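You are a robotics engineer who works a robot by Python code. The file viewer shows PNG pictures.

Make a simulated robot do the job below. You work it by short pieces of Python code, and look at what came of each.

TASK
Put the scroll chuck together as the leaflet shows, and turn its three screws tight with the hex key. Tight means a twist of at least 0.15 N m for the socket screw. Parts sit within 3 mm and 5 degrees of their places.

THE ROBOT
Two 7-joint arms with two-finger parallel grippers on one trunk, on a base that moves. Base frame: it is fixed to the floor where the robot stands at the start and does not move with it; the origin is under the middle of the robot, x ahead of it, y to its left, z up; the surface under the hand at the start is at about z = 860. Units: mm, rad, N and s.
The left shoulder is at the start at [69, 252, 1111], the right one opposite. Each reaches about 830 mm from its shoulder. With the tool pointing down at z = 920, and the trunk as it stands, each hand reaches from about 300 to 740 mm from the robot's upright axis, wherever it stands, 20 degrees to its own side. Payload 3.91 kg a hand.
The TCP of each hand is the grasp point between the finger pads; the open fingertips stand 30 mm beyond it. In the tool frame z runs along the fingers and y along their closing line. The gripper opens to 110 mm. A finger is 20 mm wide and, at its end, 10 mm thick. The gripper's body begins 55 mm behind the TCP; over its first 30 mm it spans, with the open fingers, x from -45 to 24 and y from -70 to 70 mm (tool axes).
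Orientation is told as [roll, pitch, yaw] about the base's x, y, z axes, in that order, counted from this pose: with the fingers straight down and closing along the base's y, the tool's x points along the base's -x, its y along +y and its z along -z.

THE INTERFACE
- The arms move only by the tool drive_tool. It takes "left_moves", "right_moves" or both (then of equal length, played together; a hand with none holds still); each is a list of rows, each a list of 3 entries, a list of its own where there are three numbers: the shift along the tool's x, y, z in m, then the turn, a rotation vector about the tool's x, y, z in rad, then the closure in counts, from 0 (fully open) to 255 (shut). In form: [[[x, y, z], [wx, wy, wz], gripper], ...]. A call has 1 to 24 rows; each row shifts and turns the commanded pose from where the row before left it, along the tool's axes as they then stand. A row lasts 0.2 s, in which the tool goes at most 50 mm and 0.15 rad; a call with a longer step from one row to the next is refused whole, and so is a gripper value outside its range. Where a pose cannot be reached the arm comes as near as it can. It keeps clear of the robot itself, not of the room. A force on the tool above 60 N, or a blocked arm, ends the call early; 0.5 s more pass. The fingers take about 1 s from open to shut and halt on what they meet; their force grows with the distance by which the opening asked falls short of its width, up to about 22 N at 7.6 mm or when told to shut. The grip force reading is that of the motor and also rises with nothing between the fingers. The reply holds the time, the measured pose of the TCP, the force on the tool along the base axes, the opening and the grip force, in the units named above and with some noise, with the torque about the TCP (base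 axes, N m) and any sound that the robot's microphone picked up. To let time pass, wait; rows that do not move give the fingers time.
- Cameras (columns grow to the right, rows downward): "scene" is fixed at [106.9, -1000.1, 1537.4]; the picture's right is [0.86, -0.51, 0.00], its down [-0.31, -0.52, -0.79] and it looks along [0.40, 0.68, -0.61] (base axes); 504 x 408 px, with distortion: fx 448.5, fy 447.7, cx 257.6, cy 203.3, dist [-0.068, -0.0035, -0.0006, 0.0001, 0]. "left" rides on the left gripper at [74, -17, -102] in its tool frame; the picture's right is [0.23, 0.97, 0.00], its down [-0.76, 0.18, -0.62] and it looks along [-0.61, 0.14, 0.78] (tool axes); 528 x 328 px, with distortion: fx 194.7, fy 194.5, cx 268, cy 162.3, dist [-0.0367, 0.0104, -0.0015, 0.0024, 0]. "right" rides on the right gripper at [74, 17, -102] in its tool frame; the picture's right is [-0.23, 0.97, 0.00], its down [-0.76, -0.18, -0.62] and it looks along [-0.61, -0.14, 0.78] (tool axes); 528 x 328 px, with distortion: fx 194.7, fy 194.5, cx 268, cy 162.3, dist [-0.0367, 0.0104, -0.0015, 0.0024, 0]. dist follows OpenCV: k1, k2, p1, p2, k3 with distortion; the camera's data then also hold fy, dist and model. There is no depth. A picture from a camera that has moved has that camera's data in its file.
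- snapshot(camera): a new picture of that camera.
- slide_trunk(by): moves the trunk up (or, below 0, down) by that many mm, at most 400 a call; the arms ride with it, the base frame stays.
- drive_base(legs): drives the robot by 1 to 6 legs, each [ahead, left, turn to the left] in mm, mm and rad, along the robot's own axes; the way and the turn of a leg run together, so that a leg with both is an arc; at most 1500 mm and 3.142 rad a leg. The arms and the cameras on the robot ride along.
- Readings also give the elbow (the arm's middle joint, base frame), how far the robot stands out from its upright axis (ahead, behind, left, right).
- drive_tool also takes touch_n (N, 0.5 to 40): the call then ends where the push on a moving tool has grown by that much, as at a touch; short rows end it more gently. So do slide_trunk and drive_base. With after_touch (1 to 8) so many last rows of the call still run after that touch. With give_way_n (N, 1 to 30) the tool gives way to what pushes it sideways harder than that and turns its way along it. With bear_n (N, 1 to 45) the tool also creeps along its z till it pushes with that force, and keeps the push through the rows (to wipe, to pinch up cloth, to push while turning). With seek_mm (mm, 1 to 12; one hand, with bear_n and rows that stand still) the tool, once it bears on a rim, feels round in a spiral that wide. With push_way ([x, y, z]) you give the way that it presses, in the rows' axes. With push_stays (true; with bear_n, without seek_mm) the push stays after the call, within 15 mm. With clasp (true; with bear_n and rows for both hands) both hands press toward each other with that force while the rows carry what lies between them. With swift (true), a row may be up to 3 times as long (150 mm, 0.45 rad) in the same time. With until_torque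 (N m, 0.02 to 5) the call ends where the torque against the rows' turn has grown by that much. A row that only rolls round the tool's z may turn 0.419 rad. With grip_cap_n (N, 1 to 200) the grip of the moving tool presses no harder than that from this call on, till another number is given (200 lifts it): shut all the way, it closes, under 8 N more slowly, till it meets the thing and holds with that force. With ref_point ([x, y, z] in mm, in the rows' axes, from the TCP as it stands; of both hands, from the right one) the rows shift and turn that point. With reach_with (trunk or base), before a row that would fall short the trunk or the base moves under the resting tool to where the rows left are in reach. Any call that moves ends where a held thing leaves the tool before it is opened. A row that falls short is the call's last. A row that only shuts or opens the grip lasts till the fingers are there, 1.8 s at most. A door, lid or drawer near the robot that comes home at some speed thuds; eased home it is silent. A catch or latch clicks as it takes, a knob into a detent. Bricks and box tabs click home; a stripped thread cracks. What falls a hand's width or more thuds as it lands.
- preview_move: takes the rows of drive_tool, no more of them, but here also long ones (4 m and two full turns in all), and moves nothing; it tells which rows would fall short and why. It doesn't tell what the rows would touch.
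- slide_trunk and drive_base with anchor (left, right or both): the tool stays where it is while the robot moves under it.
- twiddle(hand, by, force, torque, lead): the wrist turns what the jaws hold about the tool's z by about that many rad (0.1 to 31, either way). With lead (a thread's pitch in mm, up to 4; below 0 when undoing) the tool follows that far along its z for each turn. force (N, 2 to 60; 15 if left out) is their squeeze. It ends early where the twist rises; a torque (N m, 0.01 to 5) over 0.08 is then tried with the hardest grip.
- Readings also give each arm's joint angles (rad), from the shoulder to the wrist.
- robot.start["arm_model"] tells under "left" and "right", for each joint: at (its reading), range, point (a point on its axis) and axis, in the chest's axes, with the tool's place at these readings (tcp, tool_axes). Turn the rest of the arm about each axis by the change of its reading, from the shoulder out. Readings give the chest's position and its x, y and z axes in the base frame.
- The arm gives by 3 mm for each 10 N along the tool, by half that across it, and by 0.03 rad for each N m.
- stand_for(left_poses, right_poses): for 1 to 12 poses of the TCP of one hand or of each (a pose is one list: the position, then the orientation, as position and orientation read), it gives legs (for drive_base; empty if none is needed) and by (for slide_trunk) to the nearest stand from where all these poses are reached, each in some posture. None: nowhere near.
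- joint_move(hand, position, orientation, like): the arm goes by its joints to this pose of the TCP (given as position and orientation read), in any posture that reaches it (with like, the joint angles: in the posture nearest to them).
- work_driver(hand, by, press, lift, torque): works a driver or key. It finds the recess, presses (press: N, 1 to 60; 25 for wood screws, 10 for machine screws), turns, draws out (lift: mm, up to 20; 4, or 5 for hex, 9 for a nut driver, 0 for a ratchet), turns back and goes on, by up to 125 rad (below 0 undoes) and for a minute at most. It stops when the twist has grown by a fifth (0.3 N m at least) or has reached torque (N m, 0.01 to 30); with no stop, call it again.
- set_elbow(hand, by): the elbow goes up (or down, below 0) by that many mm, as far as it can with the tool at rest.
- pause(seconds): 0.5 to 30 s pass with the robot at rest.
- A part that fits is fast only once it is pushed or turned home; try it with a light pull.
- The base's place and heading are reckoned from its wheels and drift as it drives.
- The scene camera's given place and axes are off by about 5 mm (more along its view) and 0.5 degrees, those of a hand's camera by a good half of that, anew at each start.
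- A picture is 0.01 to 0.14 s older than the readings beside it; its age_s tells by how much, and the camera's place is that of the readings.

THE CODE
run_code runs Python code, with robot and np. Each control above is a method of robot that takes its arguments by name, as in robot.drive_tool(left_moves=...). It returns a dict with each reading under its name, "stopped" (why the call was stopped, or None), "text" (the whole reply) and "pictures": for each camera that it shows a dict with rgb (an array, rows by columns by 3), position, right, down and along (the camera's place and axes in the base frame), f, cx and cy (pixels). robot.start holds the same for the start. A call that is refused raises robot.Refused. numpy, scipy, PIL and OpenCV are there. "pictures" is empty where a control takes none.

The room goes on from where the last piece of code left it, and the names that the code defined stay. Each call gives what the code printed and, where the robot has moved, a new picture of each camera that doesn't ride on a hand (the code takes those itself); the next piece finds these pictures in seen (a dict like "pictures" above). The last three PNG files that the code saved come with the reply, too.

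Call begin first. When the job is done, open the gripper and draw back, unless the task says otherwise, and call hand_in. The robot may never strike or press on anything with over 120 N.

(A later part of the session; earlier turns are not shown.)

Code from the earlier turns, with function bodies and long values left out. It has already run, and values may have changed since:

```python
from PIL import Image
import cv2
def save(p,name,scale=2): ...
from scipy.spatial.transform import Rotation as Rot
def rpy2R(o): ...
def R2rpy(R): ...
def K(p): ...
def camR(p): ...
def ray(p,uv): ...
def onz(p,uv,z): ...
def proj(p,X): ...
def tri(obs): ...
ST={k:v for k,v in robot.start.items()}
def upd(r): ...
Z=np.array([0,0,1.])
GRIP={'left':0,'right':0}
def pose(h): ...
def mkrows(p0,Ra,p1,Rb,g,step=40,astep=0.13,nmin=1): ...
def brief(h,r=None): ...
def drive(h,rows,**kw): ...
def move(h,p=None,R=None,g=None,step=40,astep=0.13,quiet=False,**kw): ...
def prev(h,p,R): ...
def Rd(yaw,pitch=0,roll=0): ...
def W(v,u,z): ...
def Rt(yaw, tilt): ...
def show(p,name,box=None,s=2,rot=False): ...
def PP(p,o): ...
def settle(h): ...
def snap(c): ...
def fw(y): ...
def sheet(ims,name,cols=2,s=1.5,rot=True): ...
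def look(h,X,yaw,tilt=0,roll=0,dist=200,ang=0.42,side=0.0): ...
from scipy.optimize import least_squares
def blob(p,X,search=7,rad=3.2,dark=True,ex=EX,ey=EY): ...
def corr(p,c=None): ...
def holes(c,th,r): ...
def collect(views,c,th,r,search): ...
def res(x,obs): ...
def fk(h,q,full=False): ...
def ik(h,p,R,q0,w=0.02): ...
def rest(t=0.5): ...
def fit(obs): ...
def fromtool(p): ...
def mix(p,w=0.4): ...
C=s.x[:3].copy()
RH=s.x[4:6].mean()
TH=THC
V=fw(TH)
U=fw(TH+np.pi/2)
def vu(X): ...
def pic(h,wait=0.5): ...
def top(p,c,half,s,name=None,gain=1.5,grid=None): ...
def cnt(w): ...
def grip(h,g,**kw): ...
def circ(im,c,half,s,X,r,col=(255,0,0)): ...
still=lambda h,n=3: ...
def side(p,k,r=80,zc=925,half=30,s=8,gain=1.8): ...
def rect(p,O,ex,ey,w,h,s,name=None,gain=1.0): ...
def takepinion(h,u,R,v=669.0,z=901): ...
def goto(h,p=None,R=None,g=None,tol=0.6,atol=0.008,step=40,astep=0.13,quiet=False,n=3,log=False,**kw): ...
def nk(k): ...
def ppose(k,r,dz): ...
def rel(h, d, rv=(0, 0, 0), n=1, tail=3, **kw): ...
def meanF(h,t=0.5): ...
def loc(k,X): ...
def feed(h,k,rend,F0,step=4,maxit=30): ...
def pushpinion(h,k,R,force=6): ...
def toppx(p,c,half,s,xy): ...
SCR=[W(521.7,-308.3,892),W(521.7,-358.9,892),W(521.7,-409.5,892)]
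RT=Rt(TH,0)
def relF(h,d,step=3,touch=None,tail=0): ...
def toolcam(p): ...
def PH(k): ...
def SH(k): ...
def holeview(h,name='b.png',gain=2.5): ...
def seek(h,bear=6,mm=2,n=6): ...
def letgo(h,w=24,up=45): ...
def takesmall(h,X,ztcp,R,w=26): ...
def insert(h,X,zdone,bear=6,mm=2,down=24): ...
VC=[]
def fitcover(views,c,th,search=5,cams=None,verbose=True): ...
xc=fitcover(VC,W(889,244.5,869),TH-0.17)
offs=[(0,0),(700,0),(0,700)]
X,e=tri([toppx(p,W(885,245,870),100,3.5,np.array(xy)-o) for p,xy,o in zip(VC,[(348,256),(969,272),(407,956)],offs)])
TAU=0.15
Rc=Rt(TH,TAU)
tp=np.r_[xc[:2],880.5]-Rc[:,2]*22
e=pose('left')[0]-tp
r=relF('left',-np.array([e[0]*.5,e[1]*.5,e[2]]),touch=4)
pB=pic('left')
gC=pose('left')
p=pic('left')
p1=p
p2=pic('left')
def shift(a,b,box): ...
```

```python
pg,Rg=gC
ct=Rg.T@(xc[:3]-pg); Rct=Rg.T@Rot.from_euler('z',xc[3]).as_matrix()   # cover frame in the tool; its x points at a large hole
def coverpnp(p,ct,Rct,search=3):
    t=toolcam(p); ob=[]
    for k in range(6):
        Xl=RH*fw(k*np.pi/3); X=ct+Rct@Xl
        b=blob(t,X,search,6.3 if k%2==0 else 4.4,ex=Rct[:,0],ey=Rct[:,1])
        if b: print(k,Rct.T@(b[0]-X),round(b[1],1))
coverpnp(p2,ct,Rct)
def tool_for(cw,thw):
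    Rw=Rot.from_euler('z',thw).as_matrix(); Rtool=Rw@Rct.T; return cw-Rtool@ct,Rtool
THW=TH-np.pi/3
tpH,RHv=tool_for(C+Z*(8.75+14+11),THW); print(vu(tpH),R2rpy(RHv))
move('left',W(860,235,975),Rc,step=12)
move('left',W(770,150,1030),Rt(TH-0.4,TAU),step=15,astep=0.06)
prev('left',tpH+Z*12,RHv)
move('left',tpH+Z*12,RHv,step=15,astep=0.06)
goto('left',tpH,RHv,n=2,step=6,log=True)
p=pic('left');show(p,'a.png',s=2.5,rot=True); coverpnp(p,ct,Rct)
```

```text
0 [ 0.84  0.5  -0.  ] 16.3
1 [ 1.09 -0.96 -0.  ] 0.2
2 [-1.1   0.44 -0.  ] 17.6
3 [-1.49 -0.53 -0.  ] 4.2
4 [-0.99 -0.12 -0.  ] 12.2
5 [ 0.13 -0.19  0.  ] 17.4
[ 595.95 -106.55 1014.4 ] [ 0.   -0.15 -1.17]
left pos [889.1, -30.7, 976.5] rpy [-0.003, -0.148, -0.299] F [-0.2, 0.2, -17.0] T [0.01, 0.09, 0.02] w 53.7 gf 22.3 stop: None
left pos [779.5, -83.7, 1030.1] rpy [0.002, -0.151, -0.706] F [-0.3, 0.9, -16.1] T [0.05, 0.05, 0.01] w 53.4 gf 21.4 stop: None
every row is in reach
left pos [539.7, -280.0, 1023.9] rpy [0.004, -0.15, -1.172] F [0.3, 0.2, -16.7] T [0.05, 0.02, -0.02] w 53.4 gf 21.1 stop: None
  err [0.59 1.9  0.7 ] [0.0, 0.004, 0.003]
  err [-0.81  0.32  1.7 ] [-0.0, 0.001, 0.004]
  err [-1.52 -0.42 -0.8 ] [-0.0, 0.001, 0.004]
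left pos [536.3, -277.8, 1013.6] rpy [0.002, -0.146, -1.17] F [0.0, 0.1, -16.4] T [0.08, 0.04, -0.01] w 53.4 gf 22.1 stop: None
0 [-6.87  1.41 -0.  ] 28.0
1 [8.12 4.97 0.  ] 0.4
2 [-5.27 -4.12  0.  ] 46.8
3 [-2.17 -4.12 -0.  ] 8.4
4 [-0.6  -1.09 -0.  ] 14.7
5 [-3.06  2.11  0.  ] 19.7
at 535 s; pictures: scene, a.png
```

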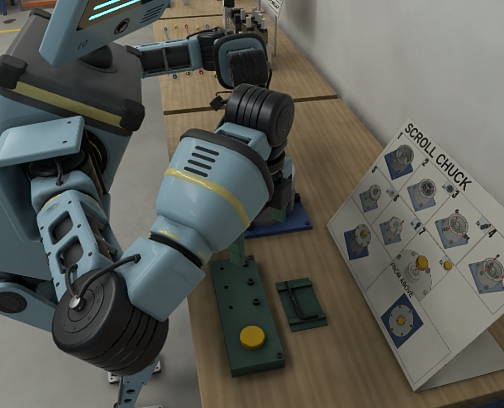

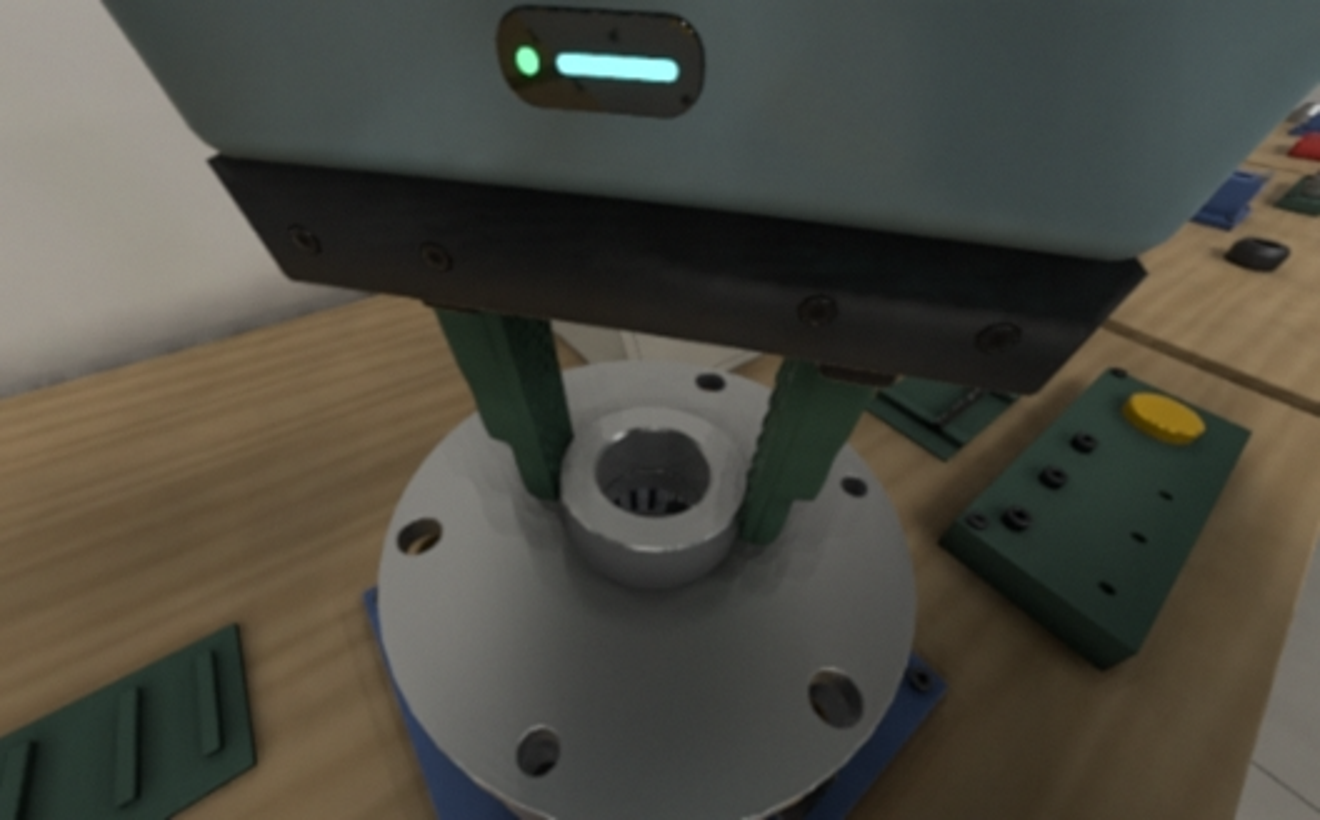

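```python
def pnp_cover(t,ob,ct0,R0_):
    def f(x):
        Rr=R0_@Rot.from_rotvec(x[3:]).as_matrix()
        return np.concatenate([proj(t,x[:3]+Rr@(RH*fw(k*np.pi/3)))[0]-uv for k,uv in ob])
    s=least_squares(f,np.r_[ct0,0,0,0]); return s.x[:3],R0_@Rot.from_rotvec(s.x[3:]).as_matrix(),np.abs(s.fun).max()
t=toolcam(p)
ob=[(k,np.array([527.5-x/2.5,327.5-y/2.5])) for k,(x,y) in {0:(710,381),2:(419,536),3:(539,750),4:(835,698),5:(854,486)}.items()]
ct2,Rct2,e=pnp_cover(t,ob,ct,Rct);print(ct,ct2,Rot.from_matrix(Rct.T@Rct2).as_rotvec().round(4).tolist(),e)
ob0=[(k,np.array([527.5-x/2,327.5-y/2])) for k,(x,y) in {0:(575,297),2:(334,415),3:(421,592),4:(666,559),5:(690,385)}.items()]
a,b_,e=pnp_cover(t,ob0,ct,Rct);print(a,Rot.from_matrix(Rct.T@b_).as_rotvec().round(4).tolist(),e)
pn=pic('left',0)
for box in [(345,105,375,135),(245,90,290,150)]: print(shift(p,pn,box))
```

```text
[ 0.88  0.14 33.27] [ 2.73  0.26 36.61] [0.0036, 0.0057, 0.0432] 0.4761232385822325
[ 1.77  0.28 31.87] [0.0053, -0.0137, 0.0038] 0.17887047737647777
[ 0.   -0.01]
[-0.01 -0.02]
at 535 s; pictures: none, as the robot has not moved
```

```python
ct_old,Rct_old=ct,Rct
ct=ct+(ct2-a)*1.0; ct[0]+=0.3; Rct=Rct@Rot.from_rotvec([0,0.008,0.041]).as_matrix()
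tpH,RHv=tool_for(C+Z*(8.75+14+3),THW); print(vu(tpH),R2rpy(RHv))
goto('left',tpH,RHv,n=1,step=2,astep=0.015,log=True)
p=pic('left');show(p,'a.png',box=(150,0,400,200),s=5,rot=True)
r=relF('left',-Z*22,step=1.2,touch=6);print(r['stopped'],vu(pose('left')[0]-tpH),meanF('left'));brief('left')
p=pic('left');show(p,'b.png',box=(150,0,400,200),s=5,rot=True)
```

```text
[ 596.27 -106.62 1011.26] [ 0.   -0.15 -1.21]
  err [ 2.47 -0.07  0.94] [0.002, -0.01, -0.005]
  err [-1.17  0.17  1.34] [0.001, 0.0, -0.004]
left pos [537.1, -277.5, 1012.6] rpy [0.003, -0.153, -1.218] F [-0.4, 0.0, -16.3] T [0.08, 0.0, 0.03] w 53.4 gf 21.4 stop: None
stopped in row 18 (left hand): the force on the tool changed by as much as was asked; the commanded pose now lies on the row's line, as far along as the tool got [  0.45   0.35 -16.86] [  1.22  -0.09 -14.34]
left pos [538.7, -277.8, 994.4] rpy [-0.001, -0.154, -1.215] F [1.6, -0.4, -15.8] T [-0.08, -0.01, 0.04] w 53.4 gf 21.9 stop: None
at 543 s; pictures: scene, a.png, b.png
```

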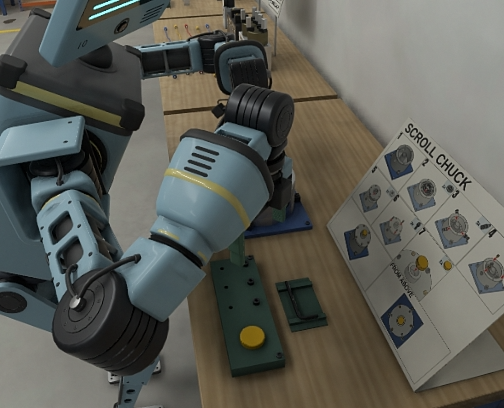

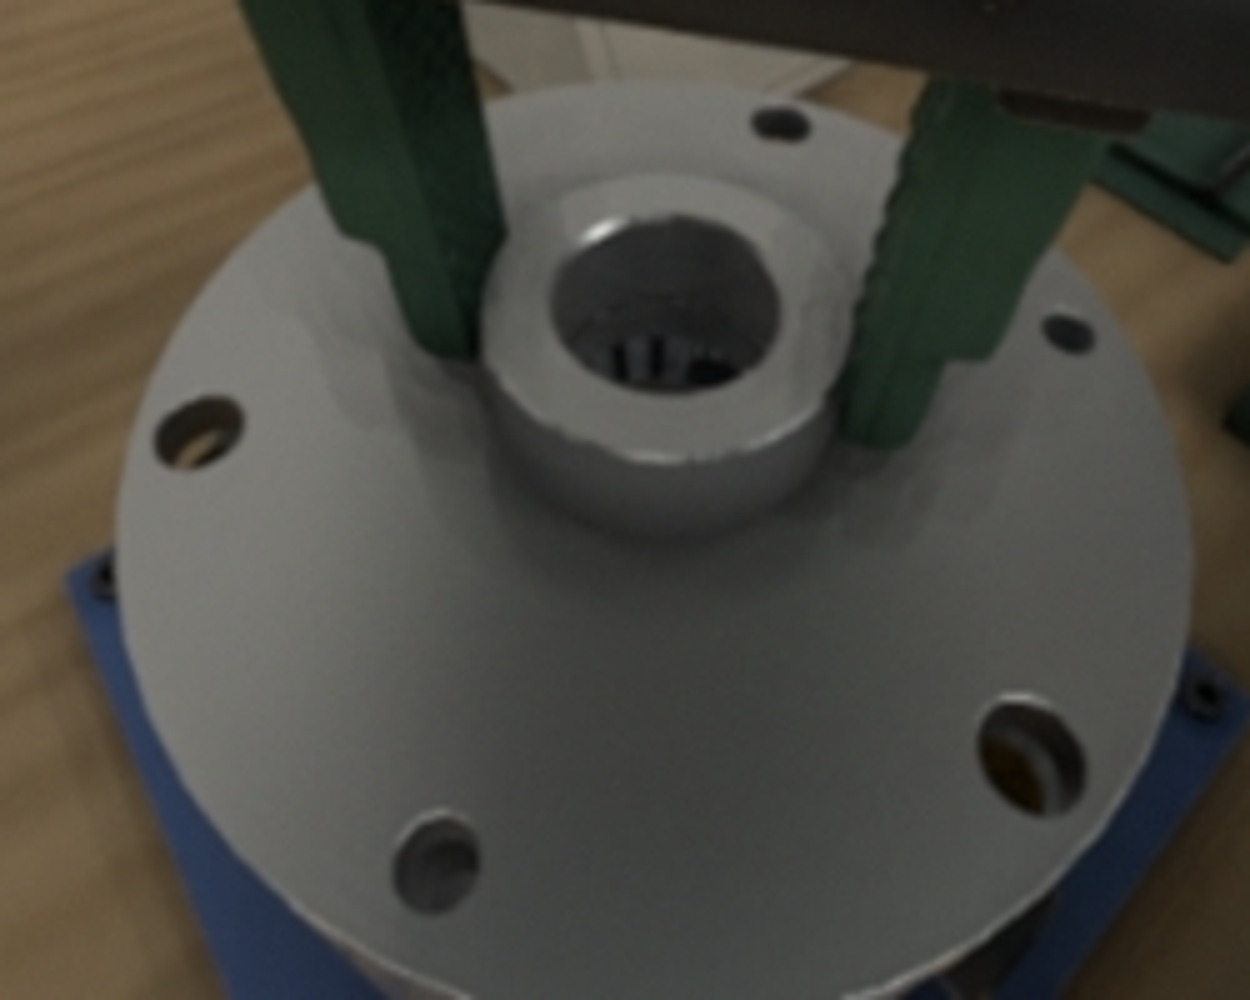

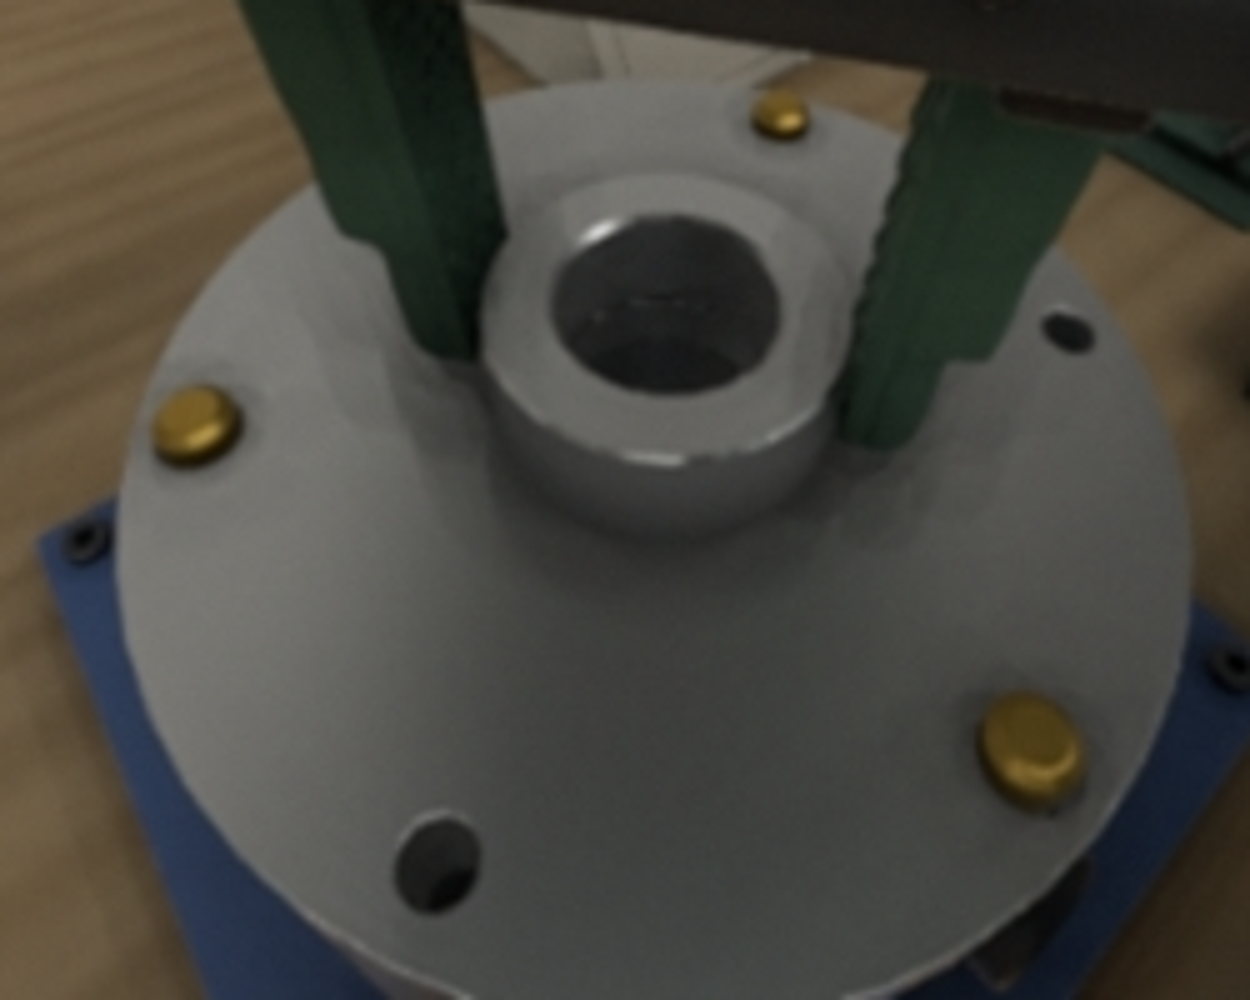

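```python
r=relF('left',-Z*7,step=1,touch=15);print(r['stopped'],vu(pose('left')[0]-tpH),meanF('left'))
grip('left',cnt(72))
rel('left',Z*50,n=4,tail=0)
VK=[]
for a in [dict(yaw=TH-1.0,tilt=0.4,dist=235,ang=0.45),dict(yaw=TH-0.3,tilt=-0.3,dist=235,ang=0.42)]:
    tp,R=look('left',C+Z*9,side=0.08,**a);print(vu(tp))
    r=prev('left',tp,R)
    move('left',tp,R,g=0); VK.append(pic('left'))
show(VK[0],'a.png',box=(140,0,380,180),s=5,rot=True)
c=C+Z*8.75;ims=[]
for p in VK:
    im=top(p,c,90,4,grid=10,gain=1.5).copy()
    for k in range(3): circ(im,c,90,4,PH(k),6);circ(im,c,90,4,SH(k),4.5)
    circ(im,c,90,4,C,80); ims.append(im)
sheet(ims,'b.png',s=1,rot=False)
```

```text
stopped in row 7 (left hand): the force on the tool changed by as much as was asked; the commanded pose now lies on the row's line, as far along as the tool got [  0.36   0.32 -16.86] [  1.09  -0.52 -14.07]
left pos [537.4, -276.8, 994.3] rpy [0.001, -0.151, -1.218] F [0.1, 0.4, -0.1] T [-0.01, 0.01, 0.0] w 72.4 gf 0.0 stop: None
[ 560.36  -53.07 1046.07]
every row is in reach
left pos [518.9, -215.1, 1043.8] rpy [0.01, -0.406, -1.302] F [-0.1, -0.2, 0.2] T [0.03, 0.0, 0.0] w 110.2 gf 0.0 stop: None
[ 610.08 -114.81 1069.85]
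every row is in reach
left pos [549.4, -290.6, 1072.3] rpy [-0.003, 0.308, -0.602] F [-1.0, 0.1, -0.4] T [0.04, 0.0, -0.01] w 110.2 gf 0.1 stop: None
at 553 s; pictures: scene, a.png, b.png
```

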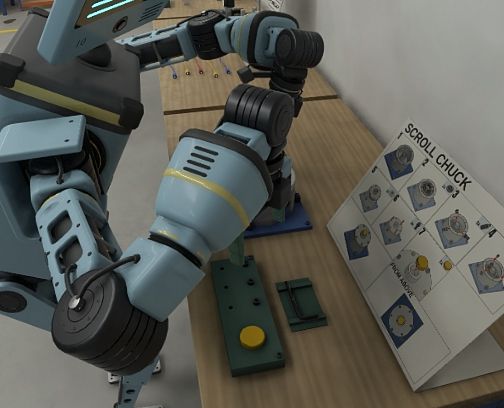

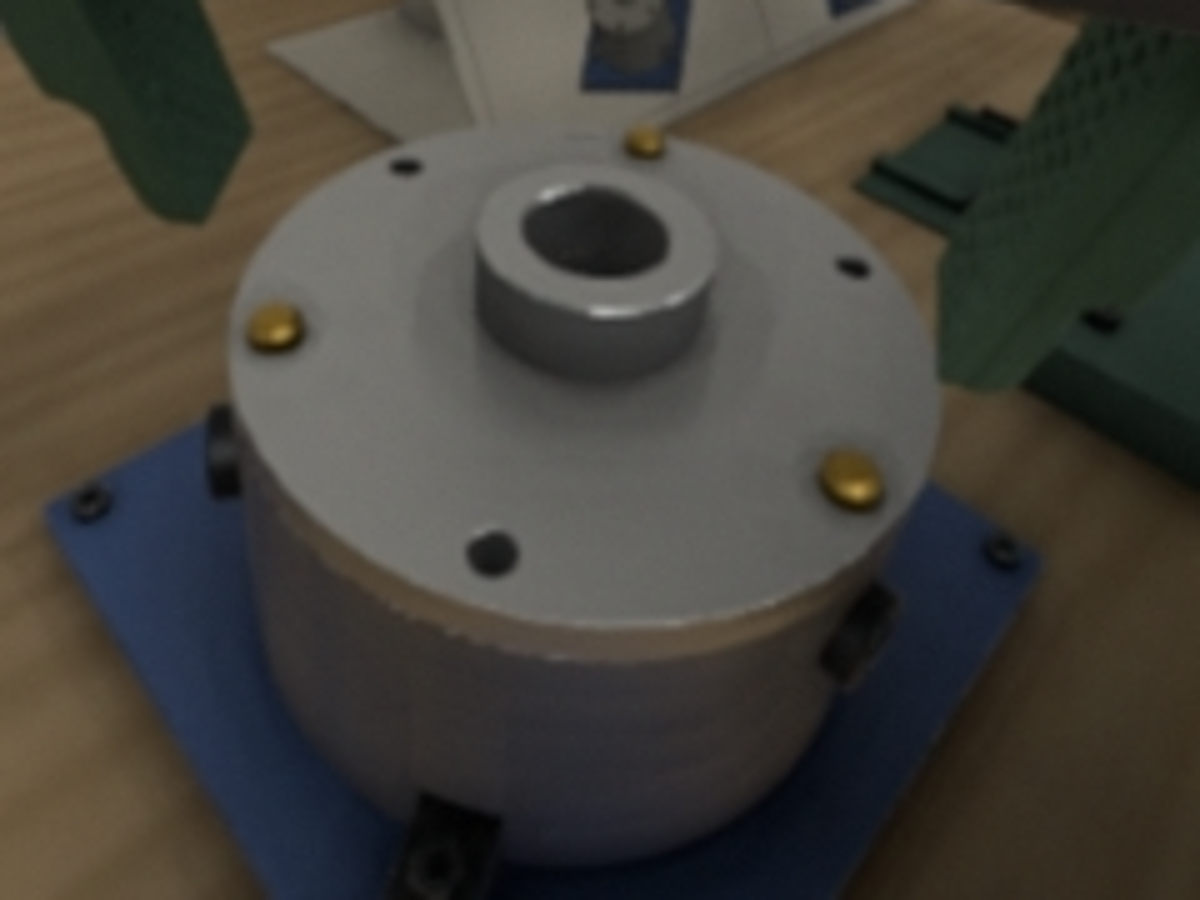

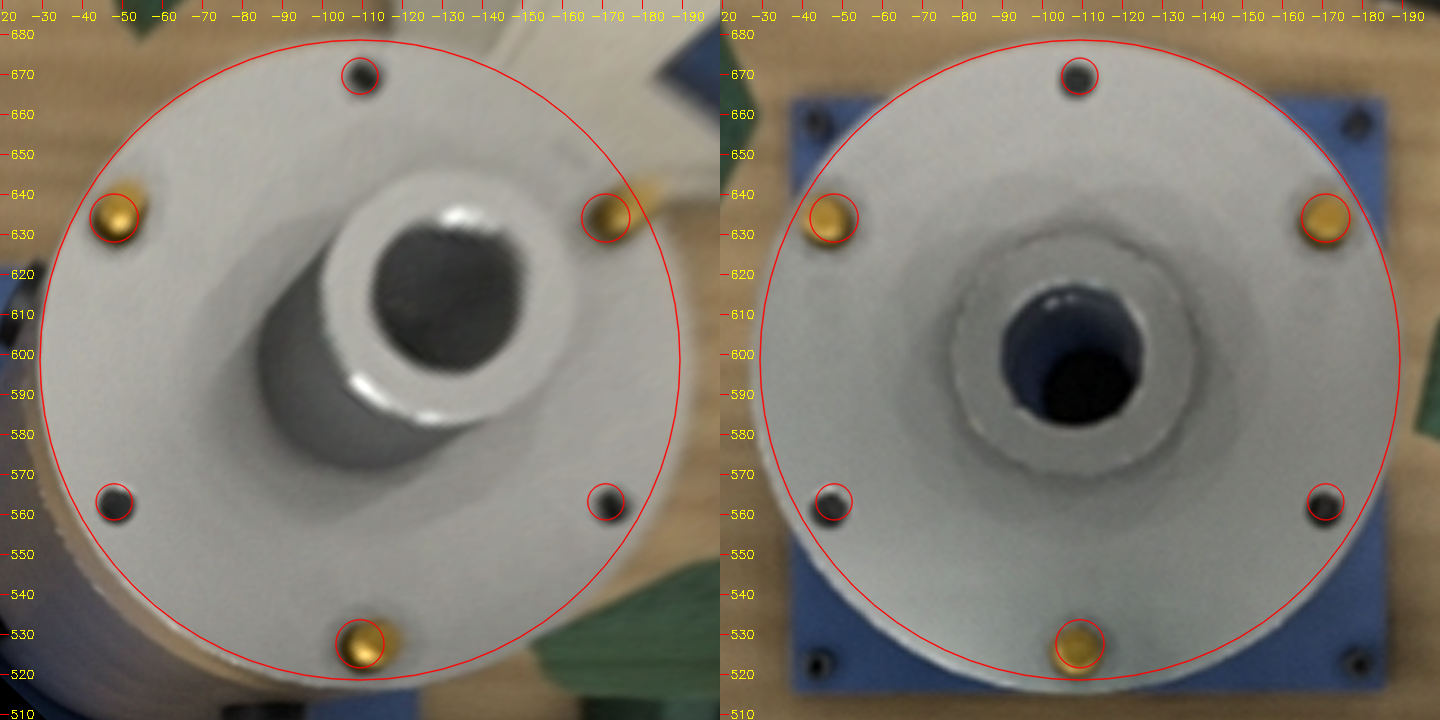

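```python
move('left',W(600,250,1060),Rt(TH-0.3,0))
r=upd(robot.slide_trunk(by=60)); print(ST['chest position'],ST['robot x, y, heading'])
ZC=957.4
def SHc(k): return np.r_[SH(k)[:2],ZC]-V*0.4
move('right',np.r_[SCR[0][:2],1025],RT,g=cnt(27))
goto('right',np.r_[SCR[0][:2],932],RT,n=2,log=True)
p=pic('right')
im=top(p,SCR[0],25,12,grid=5,gain=3).copy();circ(im,SCR[0],25,12,SCR[0],6.5);Image.fromarray(im).save('b.png')
```

```text
left pos [647.1, 62.4, 1057.6] rpy [0.0, -0.002, -0.599] F [0.3, -0.2, -0.4] T [-0.02, -0.01, 0.0] w 110.2 gf 0.1 stop: None
[176.8, -79.8, 1184.0] [145.0, -69.0, -0.3]
right pos [408.1, -448.8, 1026.9] rpy [0.0, -0.005, -0.297] F [-0.4, -0.2, 0.5] T [0.01, 0.03, -0.01] w 27.0 gf 0.0 stop: None
  err [ 0.77 -4.31 -0.2 ] [0.002, 0.003, -0.007]
  err [ 1.17 -0.2   0.3 ] [-0.007, 0.001, 0.001]
  err [-0.34 -0.05 -0.8 ] [0.005, -0.007, 0.002]
right pos [407.0, -448.6, 931.2] rpy [0.005, 0.007, -0.298] F [0.4, 0.0, 0.1] T [-0.02, 0.0, -0.05] w 27.0 gf 0.0 stop: None
at 562 s; pictures: scene, b.png
```

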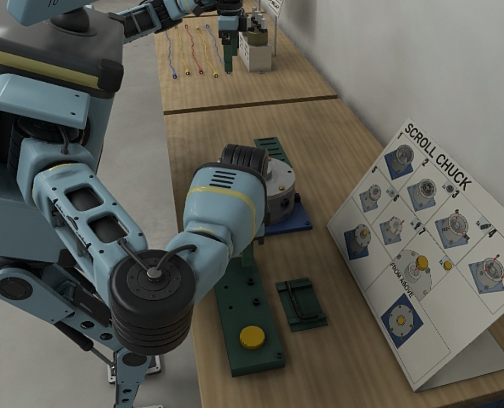

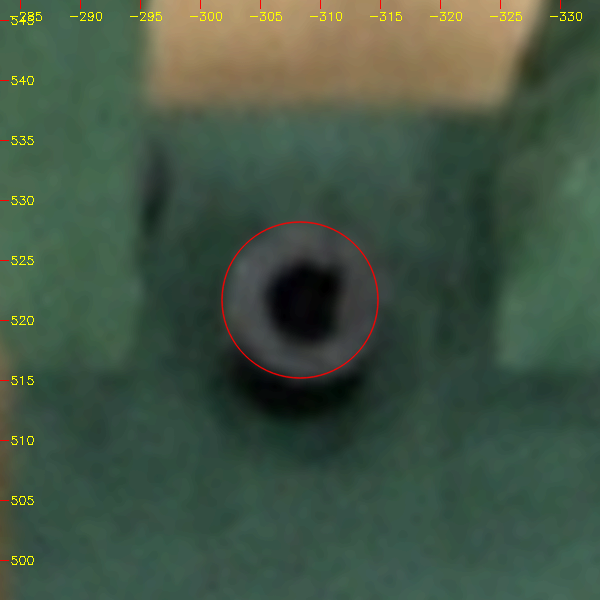

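```python
RQ=Rt(TH-np.pi/2,0)
def takescrew(h,X,R,ztcp=915.5):
    goto(h,np.r_[X[:2],932],R,g=cnt(23),n=2,tol=0.8)
    e=pose(h)[0]-np.r_[X[:2],ztcp]
    r=relF(h,-np.array([e[0]*.5,e[1]*.5,e[2]]),step=2,touch=3)
    if r['stopped']: print('touched',vu(pose(h)[0])); rel(h,Z*0.8)
    grip(h,255); gp=pose(h)[0]; print('grasp offset',vu(gp-X),meanF(h))
    r=relF(h,Z*36,step=2,touch=8)
    if r['stopped']: print('STOP',r['stopped']);brief(h);return None
    return gp-X
off=takescrew('right',SCR[0],RQ)
holeview('right','b.png',3);
```

```text
right pos [407.4, -447.5, 932.9] rpy [0.004, -0.004, -1.875] F [0.0, 0.3, 0.4] T [-0.01, 0.04, 0.0] w 23.3 gf 0.0 stop: None
right pos [406.9, -449.5, 916.5] rpy [0.004, -0.004, -1.875] F [-0.1, 0.8, 0.3] T [0.0, 0.0, -0.05] w 12.5 gf 22.1 stop: None
grasp offset [-0.17 -0.93 24.5 ] [-0.02  0.12  0.04]
at 577 s; pictures: scene, b.png
```

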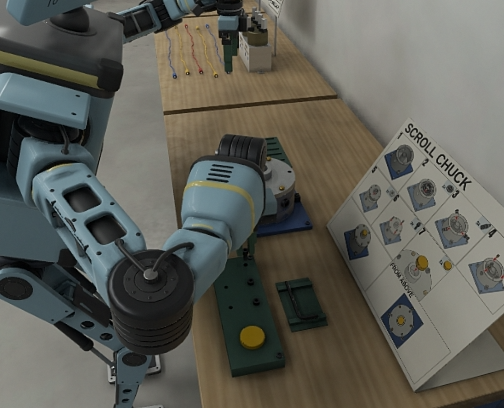

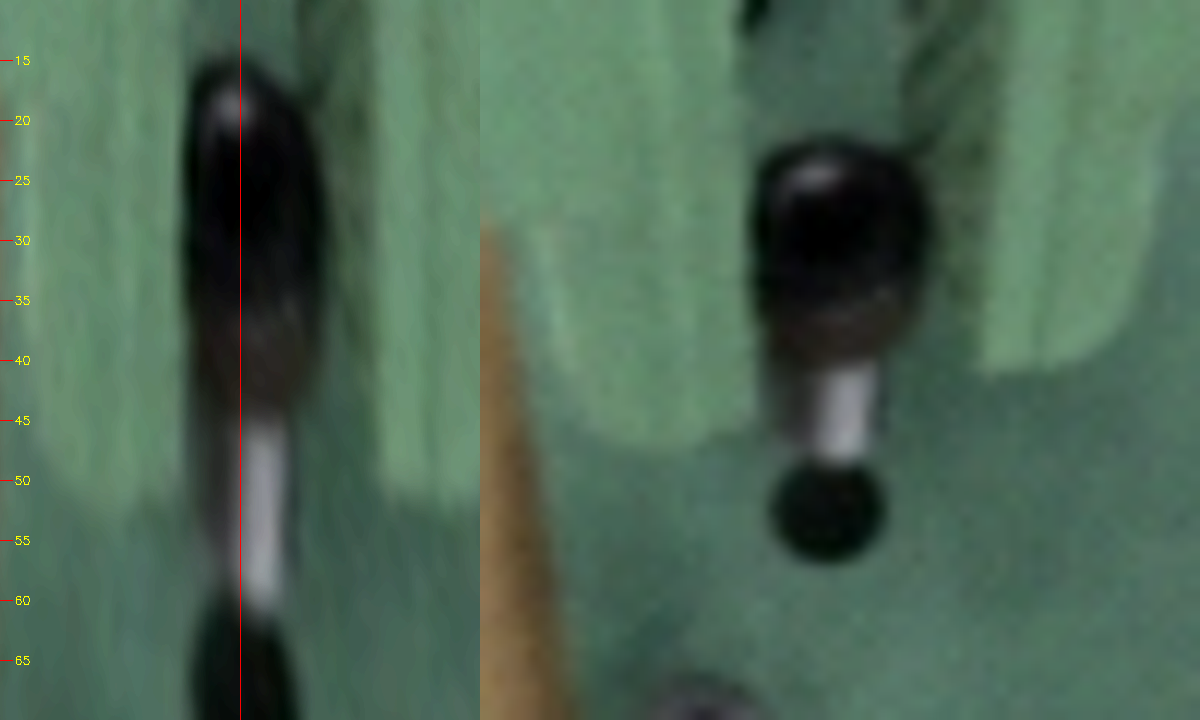

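```python
def holeview(h,name='b.png',gain=2.5,z0=15):
    p=pic(h); t=toolcam(p)
    im=rect(t,np.array([0,20,float(z0)]),np.array([0,-1.,0]),np.array([0,0,1.]),40,60,12,None,gain).copy()
    for z in range(z0+5,z0+60,5): cv2.line(im,(0,(z-z0)*12),(12,(z-z0)*12),(255,0,0),1);cv2.putText(im,str(z),(14,(z-z0)*12+4),0,0.4,(255,255,0),1)
    cv2.line(im,(240,0),(240,720),(255,0,0),1)
    q=proj(t,[0,0,z0+32.])[0].astype(int)
    b=Image.fromarray(np.clip(p['rgb']*float(gain),0,255).astype('u1')).crop((q[0]-30,q[1]-30,q[0]+30,q[1]+30)).resize((720,720),Image.BICUBIC).rotate(180)
    out=Image.new('RGB',(1200,720));out.paste(Image.fromarray(im),(0,0));out.paste(b,(480,0));out.save(name)
    return p
move('right',np.r_[SCR[0][:2],1050],RQ,quiet=True)
move('right',SHc(0)+Z*90,RQ)
goto('right',SHc(0)+Z*58-U*0.5,RQ,n=2,log=True)
holeview('right','b.png',2);print(ST['right_joint angles'])
```

```text
right pos [603.6, -298.5, 1049.1] rpy [0.001, 0.0, -1.869] F [0.4, -0.7, 0.0] T [0.02, -0.02, -0.01] w 12.5 gf 21.8 stop: None
  err [ 0.21 -0.97 -0.6 ] [0.0, 0.0, -0.003]
  err [1.23 0.81 0.4 ] [0.0, 0.0, -0.003]
  err [2.37 1.89 0.6 ] [0.0, 0.001, 0.005]
right pos [609.7, -301.6, 1016.0] rpy [0.0, -0.001, -1.866] F [-0.7, -0.1, -0.4] T [0.01, 0.01, -0.02] w 12.5 gf 21.9 stop: None
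[1.932, 0.407, -1.445, 1.593, -1.597, 1.684, -0.394]
at 584 s; pictures: scene, b.png
```

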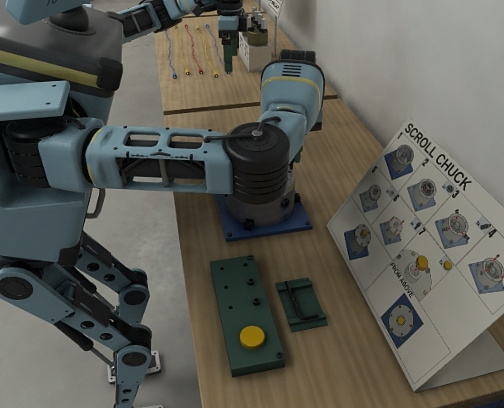

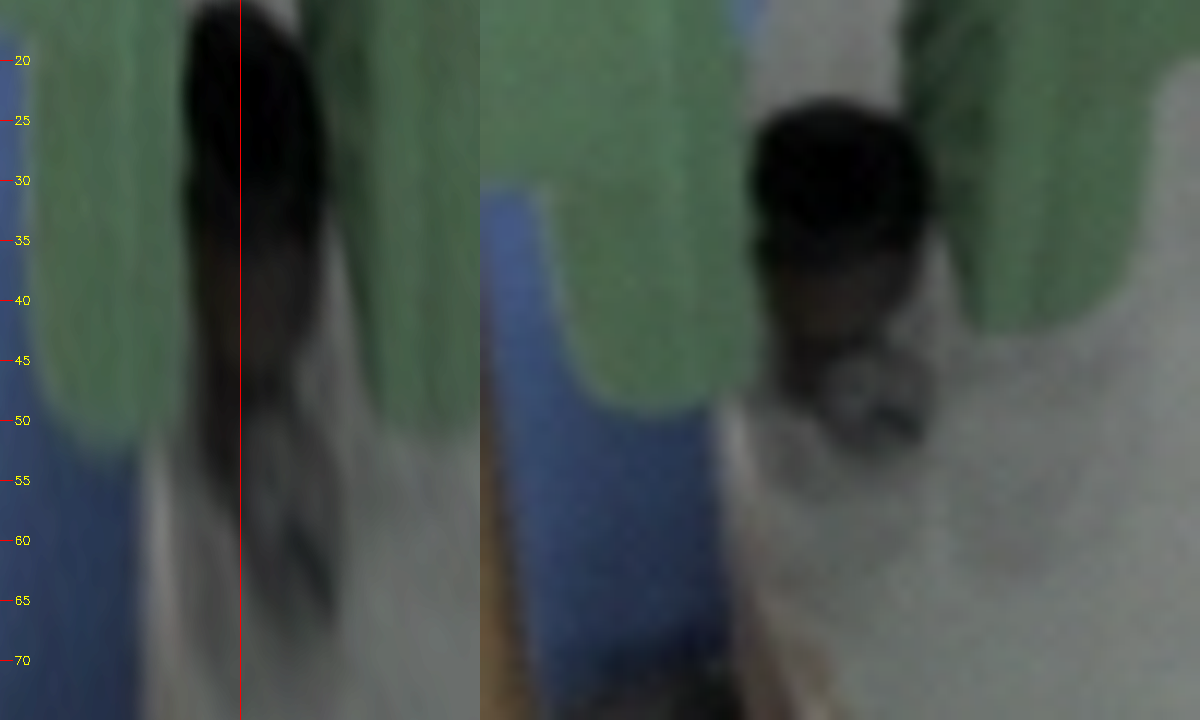

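```python
rel('right',-V*3.0-U*1.4-Z*1.5); print(vu(pose('right')[0]-SHc(0)))
holeview('right','b.png',3);
```

```text
[-0.72 -2.5  56.7 ]
at 585 s; pictures: scene, b.png
```

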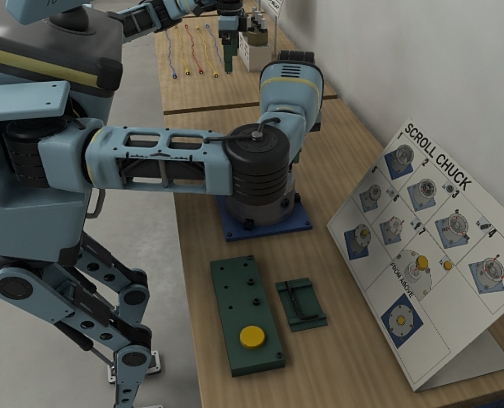

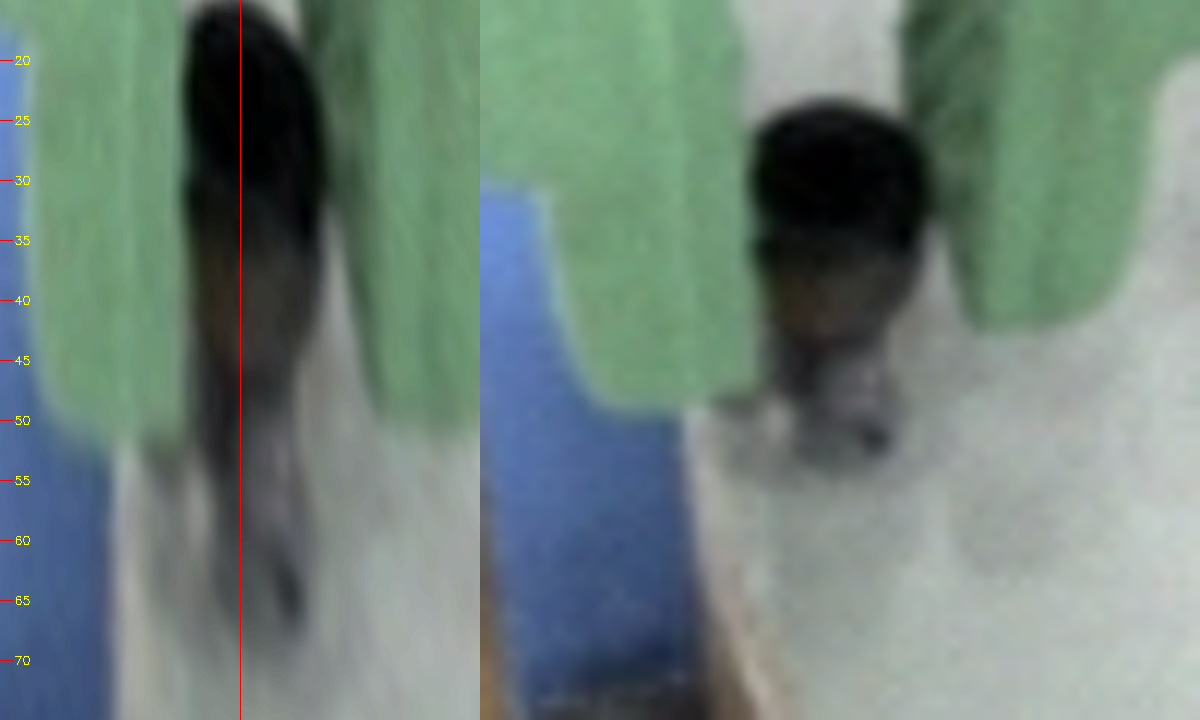

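```python
insert('right',SHc(0),45,bear=5,down=20)
holeview('right','b.png',3);brief('right')
```

```text
touch [ 0.01 -0.8  38.7 ] False
bear [ 0.46 -0.56 35.6 ] [0.01, 0.16, 3.58] None
right pos [607.3, -302.9, 993.0] rpy [0.0, -0.001, -1.866] F [0.1, -0.8, 3.7] T [-0.01, 0.07, 0.02] w 12.5 gf 22.0 stop: None
at 591 s; pictures: scene, b.png
```

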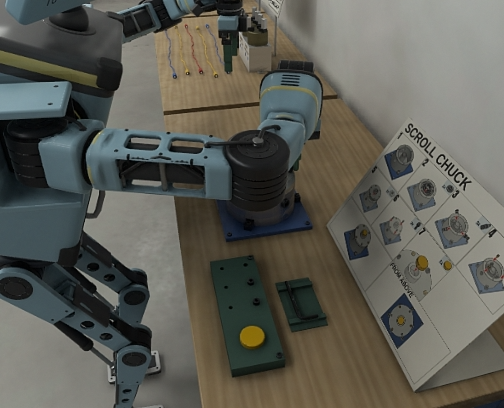

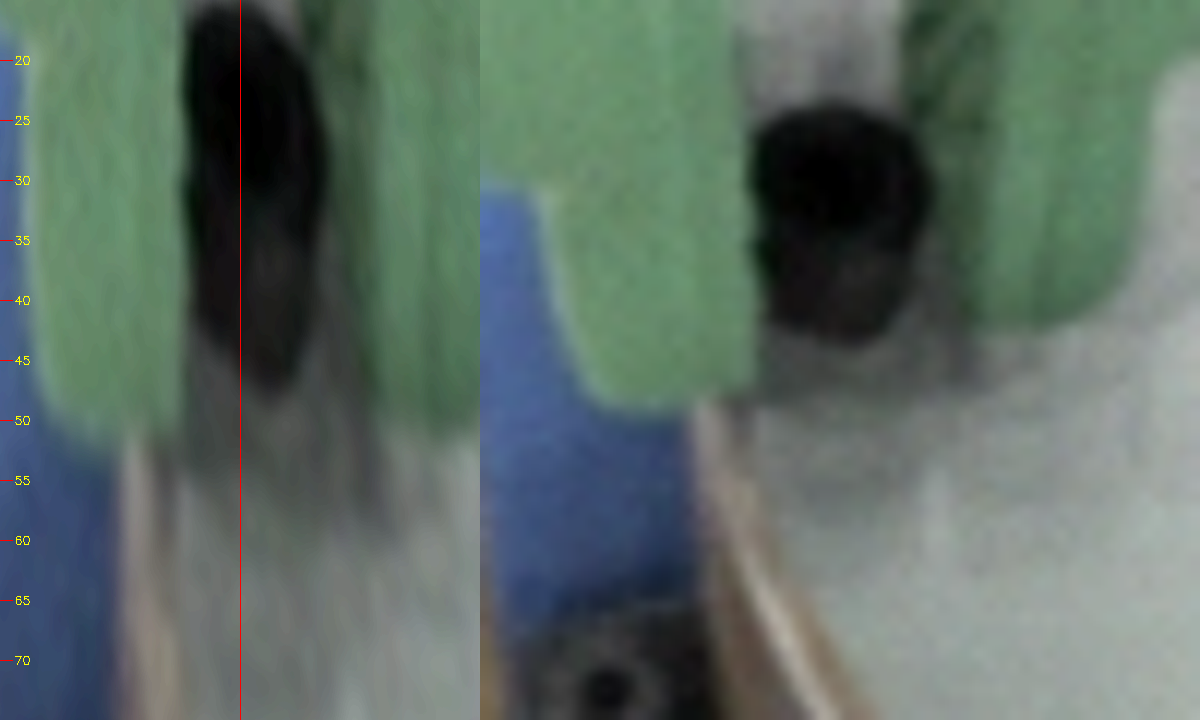

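```python
r=upd(robot.twiddle(hand='right',by=6.3,lead=1.25,force=12))
print(r['text']); print(vu(pose('right')[0]-SHc(0)))
GRIP['right']=cnt(ST['right_gripper_width'])
holeview('right','b.png',3);
```

```text
time_s: 615.3
left_position: [648.5, 61.6, 1119.6]
left_orientation: [-0.002, -0.007, -0.597]
left_wrist_force: [-0.3, 0.2, -0.5]
left_mean force: [-0.17, 0.35, -0.01]
left_torque: [0.02, -0.01, -0.01]
left_gripper_width: 110.2
left_grip_force: 0.0
left_joint angles: [1.883, 0.913, -1.054, 1.943, 1.695, -2.005, 0.749]
left_elbow: [556.6, 326.2, 1175.5]
right_position: [606.6, -303.6, 992.8]
right_orientation: [-0.008, 0.005, -1.893]
right_wrist_force: [0.1, -0.1, 0.0]
right_mean force: [0.1, -0.06, -0.01]
right_torque: [0.01, 0.0, 0.01]
right_gripper_width: 22.0
right_grip_force: 0.2
right_joint angles: [1.843, 0.41, -1.393, 1.604, -1.667, 1.702, -0.372]
right_elbow: [391.5, -518.9, 1144.6]
trunk travel left (down, up): [-437.0, 77.0]
robot x, y, heading: [145.0, -69.0, -0.3]
stands out: [568.0, 280.0, 577.0, 426.0]
chest position: [177.9, -79.5, 1185.3]
chest axes: [[0.8823, -0.2744, -0.3824], [0.297, 0.9549, 0.0], [0.3651, -0.1136, 0.924]]
fingers rolled: 6.301
strokes: 4
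[-0.01 -1.44 35.4 ]
at 616 s; pictures: scene, b.png
```

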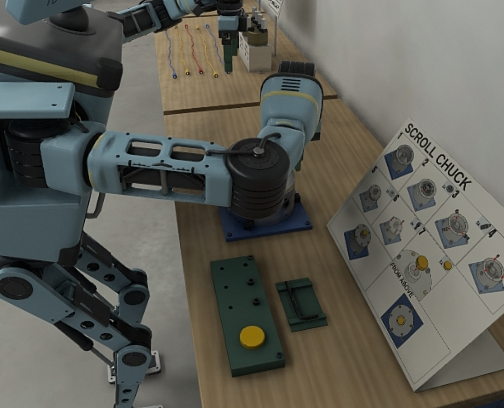

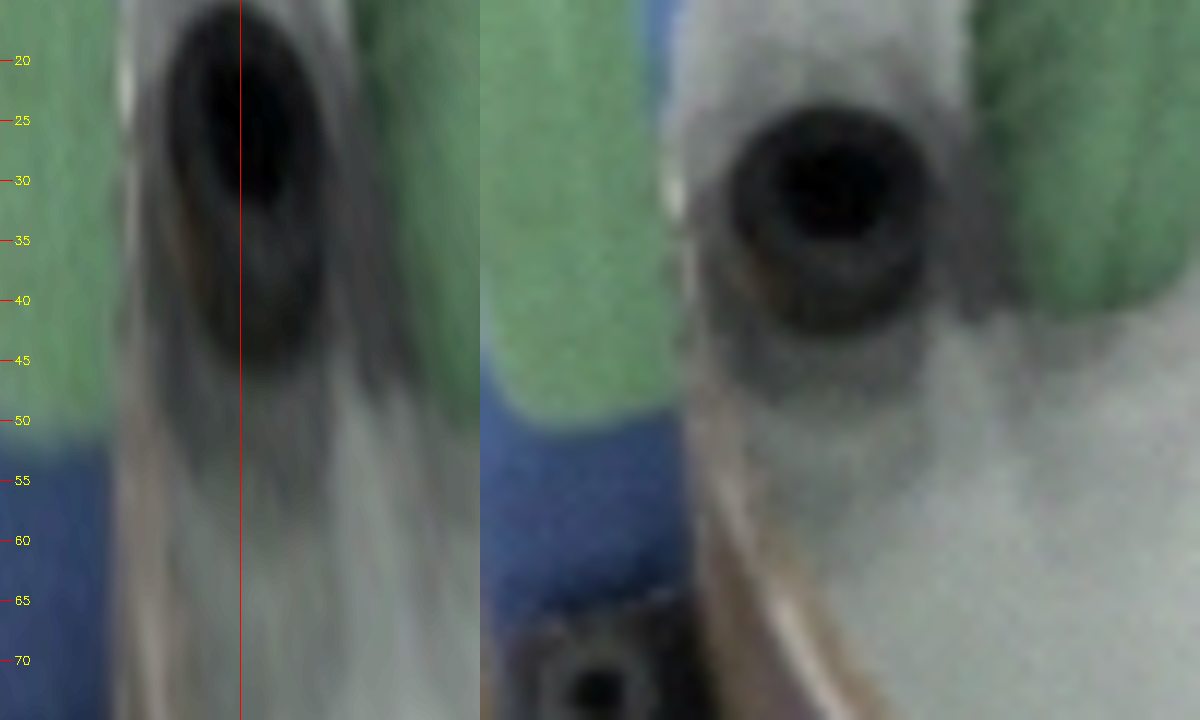

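```python
def pulltest(h,X):
    grip(h,255); F0=meanF(h); z0=pose(h)[0][2]
    r=relF(h,Z*3,step=0.6,touch=5); print('pull',r['stopped'] is not None,round(pose(h)[0][2]-z0,1),meanF(h)-F0)
    return r['stopped'] is not None
ok=pulltest('right',SHc(0))
```

```text
right pos [606.6, -303.6, 992.8] rpy [-0.008, 0.005, -1.893] F [-0.6, -0.1, -0.4] T [-0.02, -0.03, -0.02] w 12.3 gf 21.7 stop: None
pull True 0.0 [-0.19  0.36  0.18]
at 619 s; pictures: scene
```

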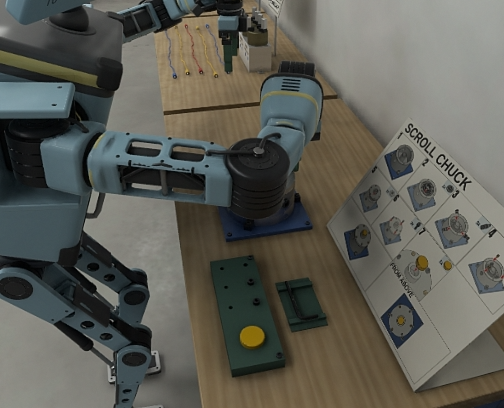

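```python
letgo('right',24,60)
move('right',np.r_[SCR[1][:2],1050],RQ,quiet=True)
off=takescrew('right',SCR[1],RQ)
move('right',np.r_[SCR[1][:2],1050],RQ,quiet=True)
move('right',SHc(2)+Z*85,RQ)
goto('right',SHc(2)+Z*58-U*0.5,RQ,n=2,log=True)
holeview('right','b.png',3);print(ST['right_joint angles'])
```

```text
right pos [606.6, -303.6, 992.7] rpy [-0.008, 0.005, -1.893] F [0.0, -0.3, 0.5] T [0.02, -0.02, 0.01] w 24.3 gf 0.1 stop: None
right pos [393.2, -497.4, 932.2] rpy [0.004, 0.0, -1.869] F [0.3, 0.8, 1.2] T [-0.03, -0.06, 0.02] w 23.3 gf 0.1 stop: None
right pos [390.8, -496.2, 916.7] rpy [0.004, 0.0, -1.869] F [-0.5, -0.2, -0.2] T [-0.02, 0.01, -0.02] w 11.9 gf 22.1 stop: None
grasp offset [-1.76  0.29 24.7 ] [-0.28 -0.25  0.68]
right pos [487.8, -328.1, 1042.9] rpy [0.001, -0.001, -1.871] F [-0.3, -0.1, -0.5] T [0.01, -0.01, 0.05] w 11.9 gf 22.3 stop: None
  err [ 1.57 -0.8  -0.8 ] [0.001, 0.001, -0.0]
  err [ 0.92 -0.06 -1.4 ] [0.001, 0.001, -0.0]
  err [-1.19 -1.02 -1.  ] [0.001, 0.001, -0.0]
right pos [485.6, -330.6, 1014.4] rpy [0.001, -0.001, -1.871] F [0.0, -0.1, 0.6] T [0.03, -0.02, 0.01] w 11.9 gf 22.4 stop: None
[1.894, 0.7, -1.405, 2.112, -1.555, 1.703, -0.162]
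at 642 s; pictures: scene, b.png
```

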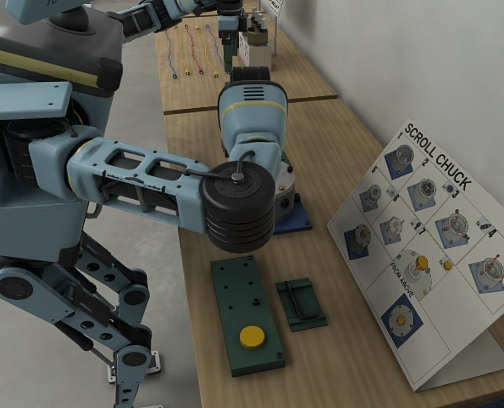

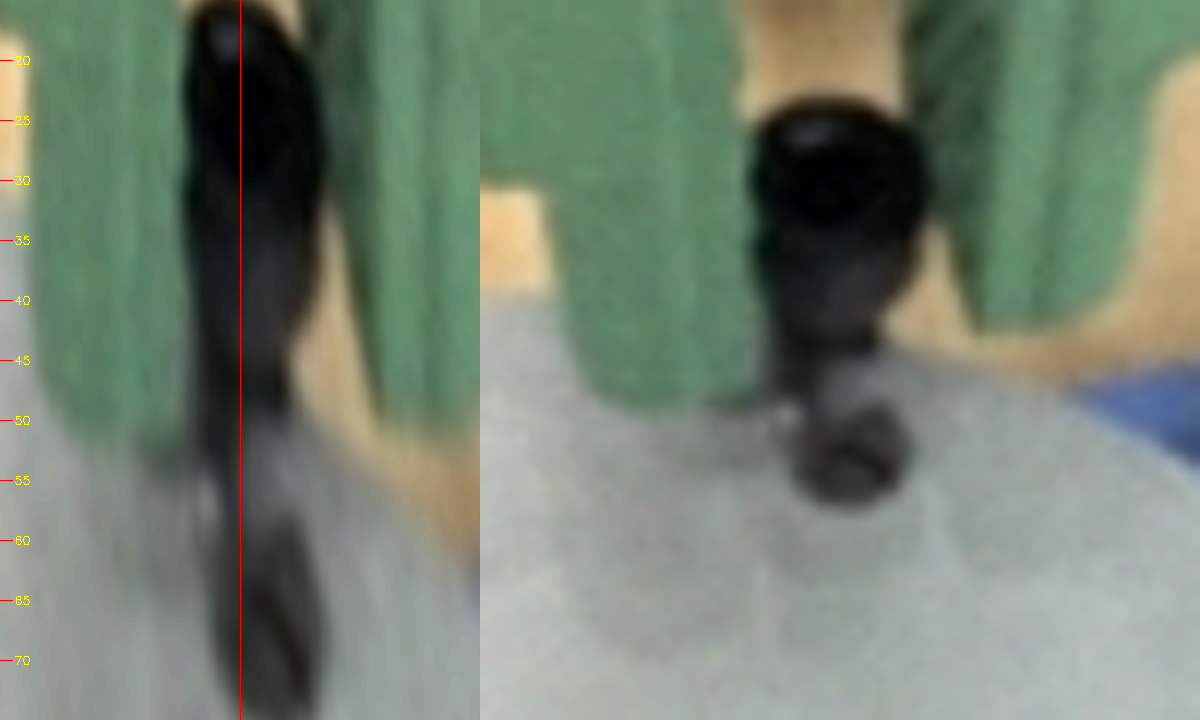

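```python
rel('right',-V*0.6+U*2.6-Z*0.5); print(vu(pose('right')[0]-SHc(2)))
holeview('right','b.png',3,z0=20);
```

```text
[ 0.1 -0.6 57.2]
at 643 s; pictures: scene, b.png
```

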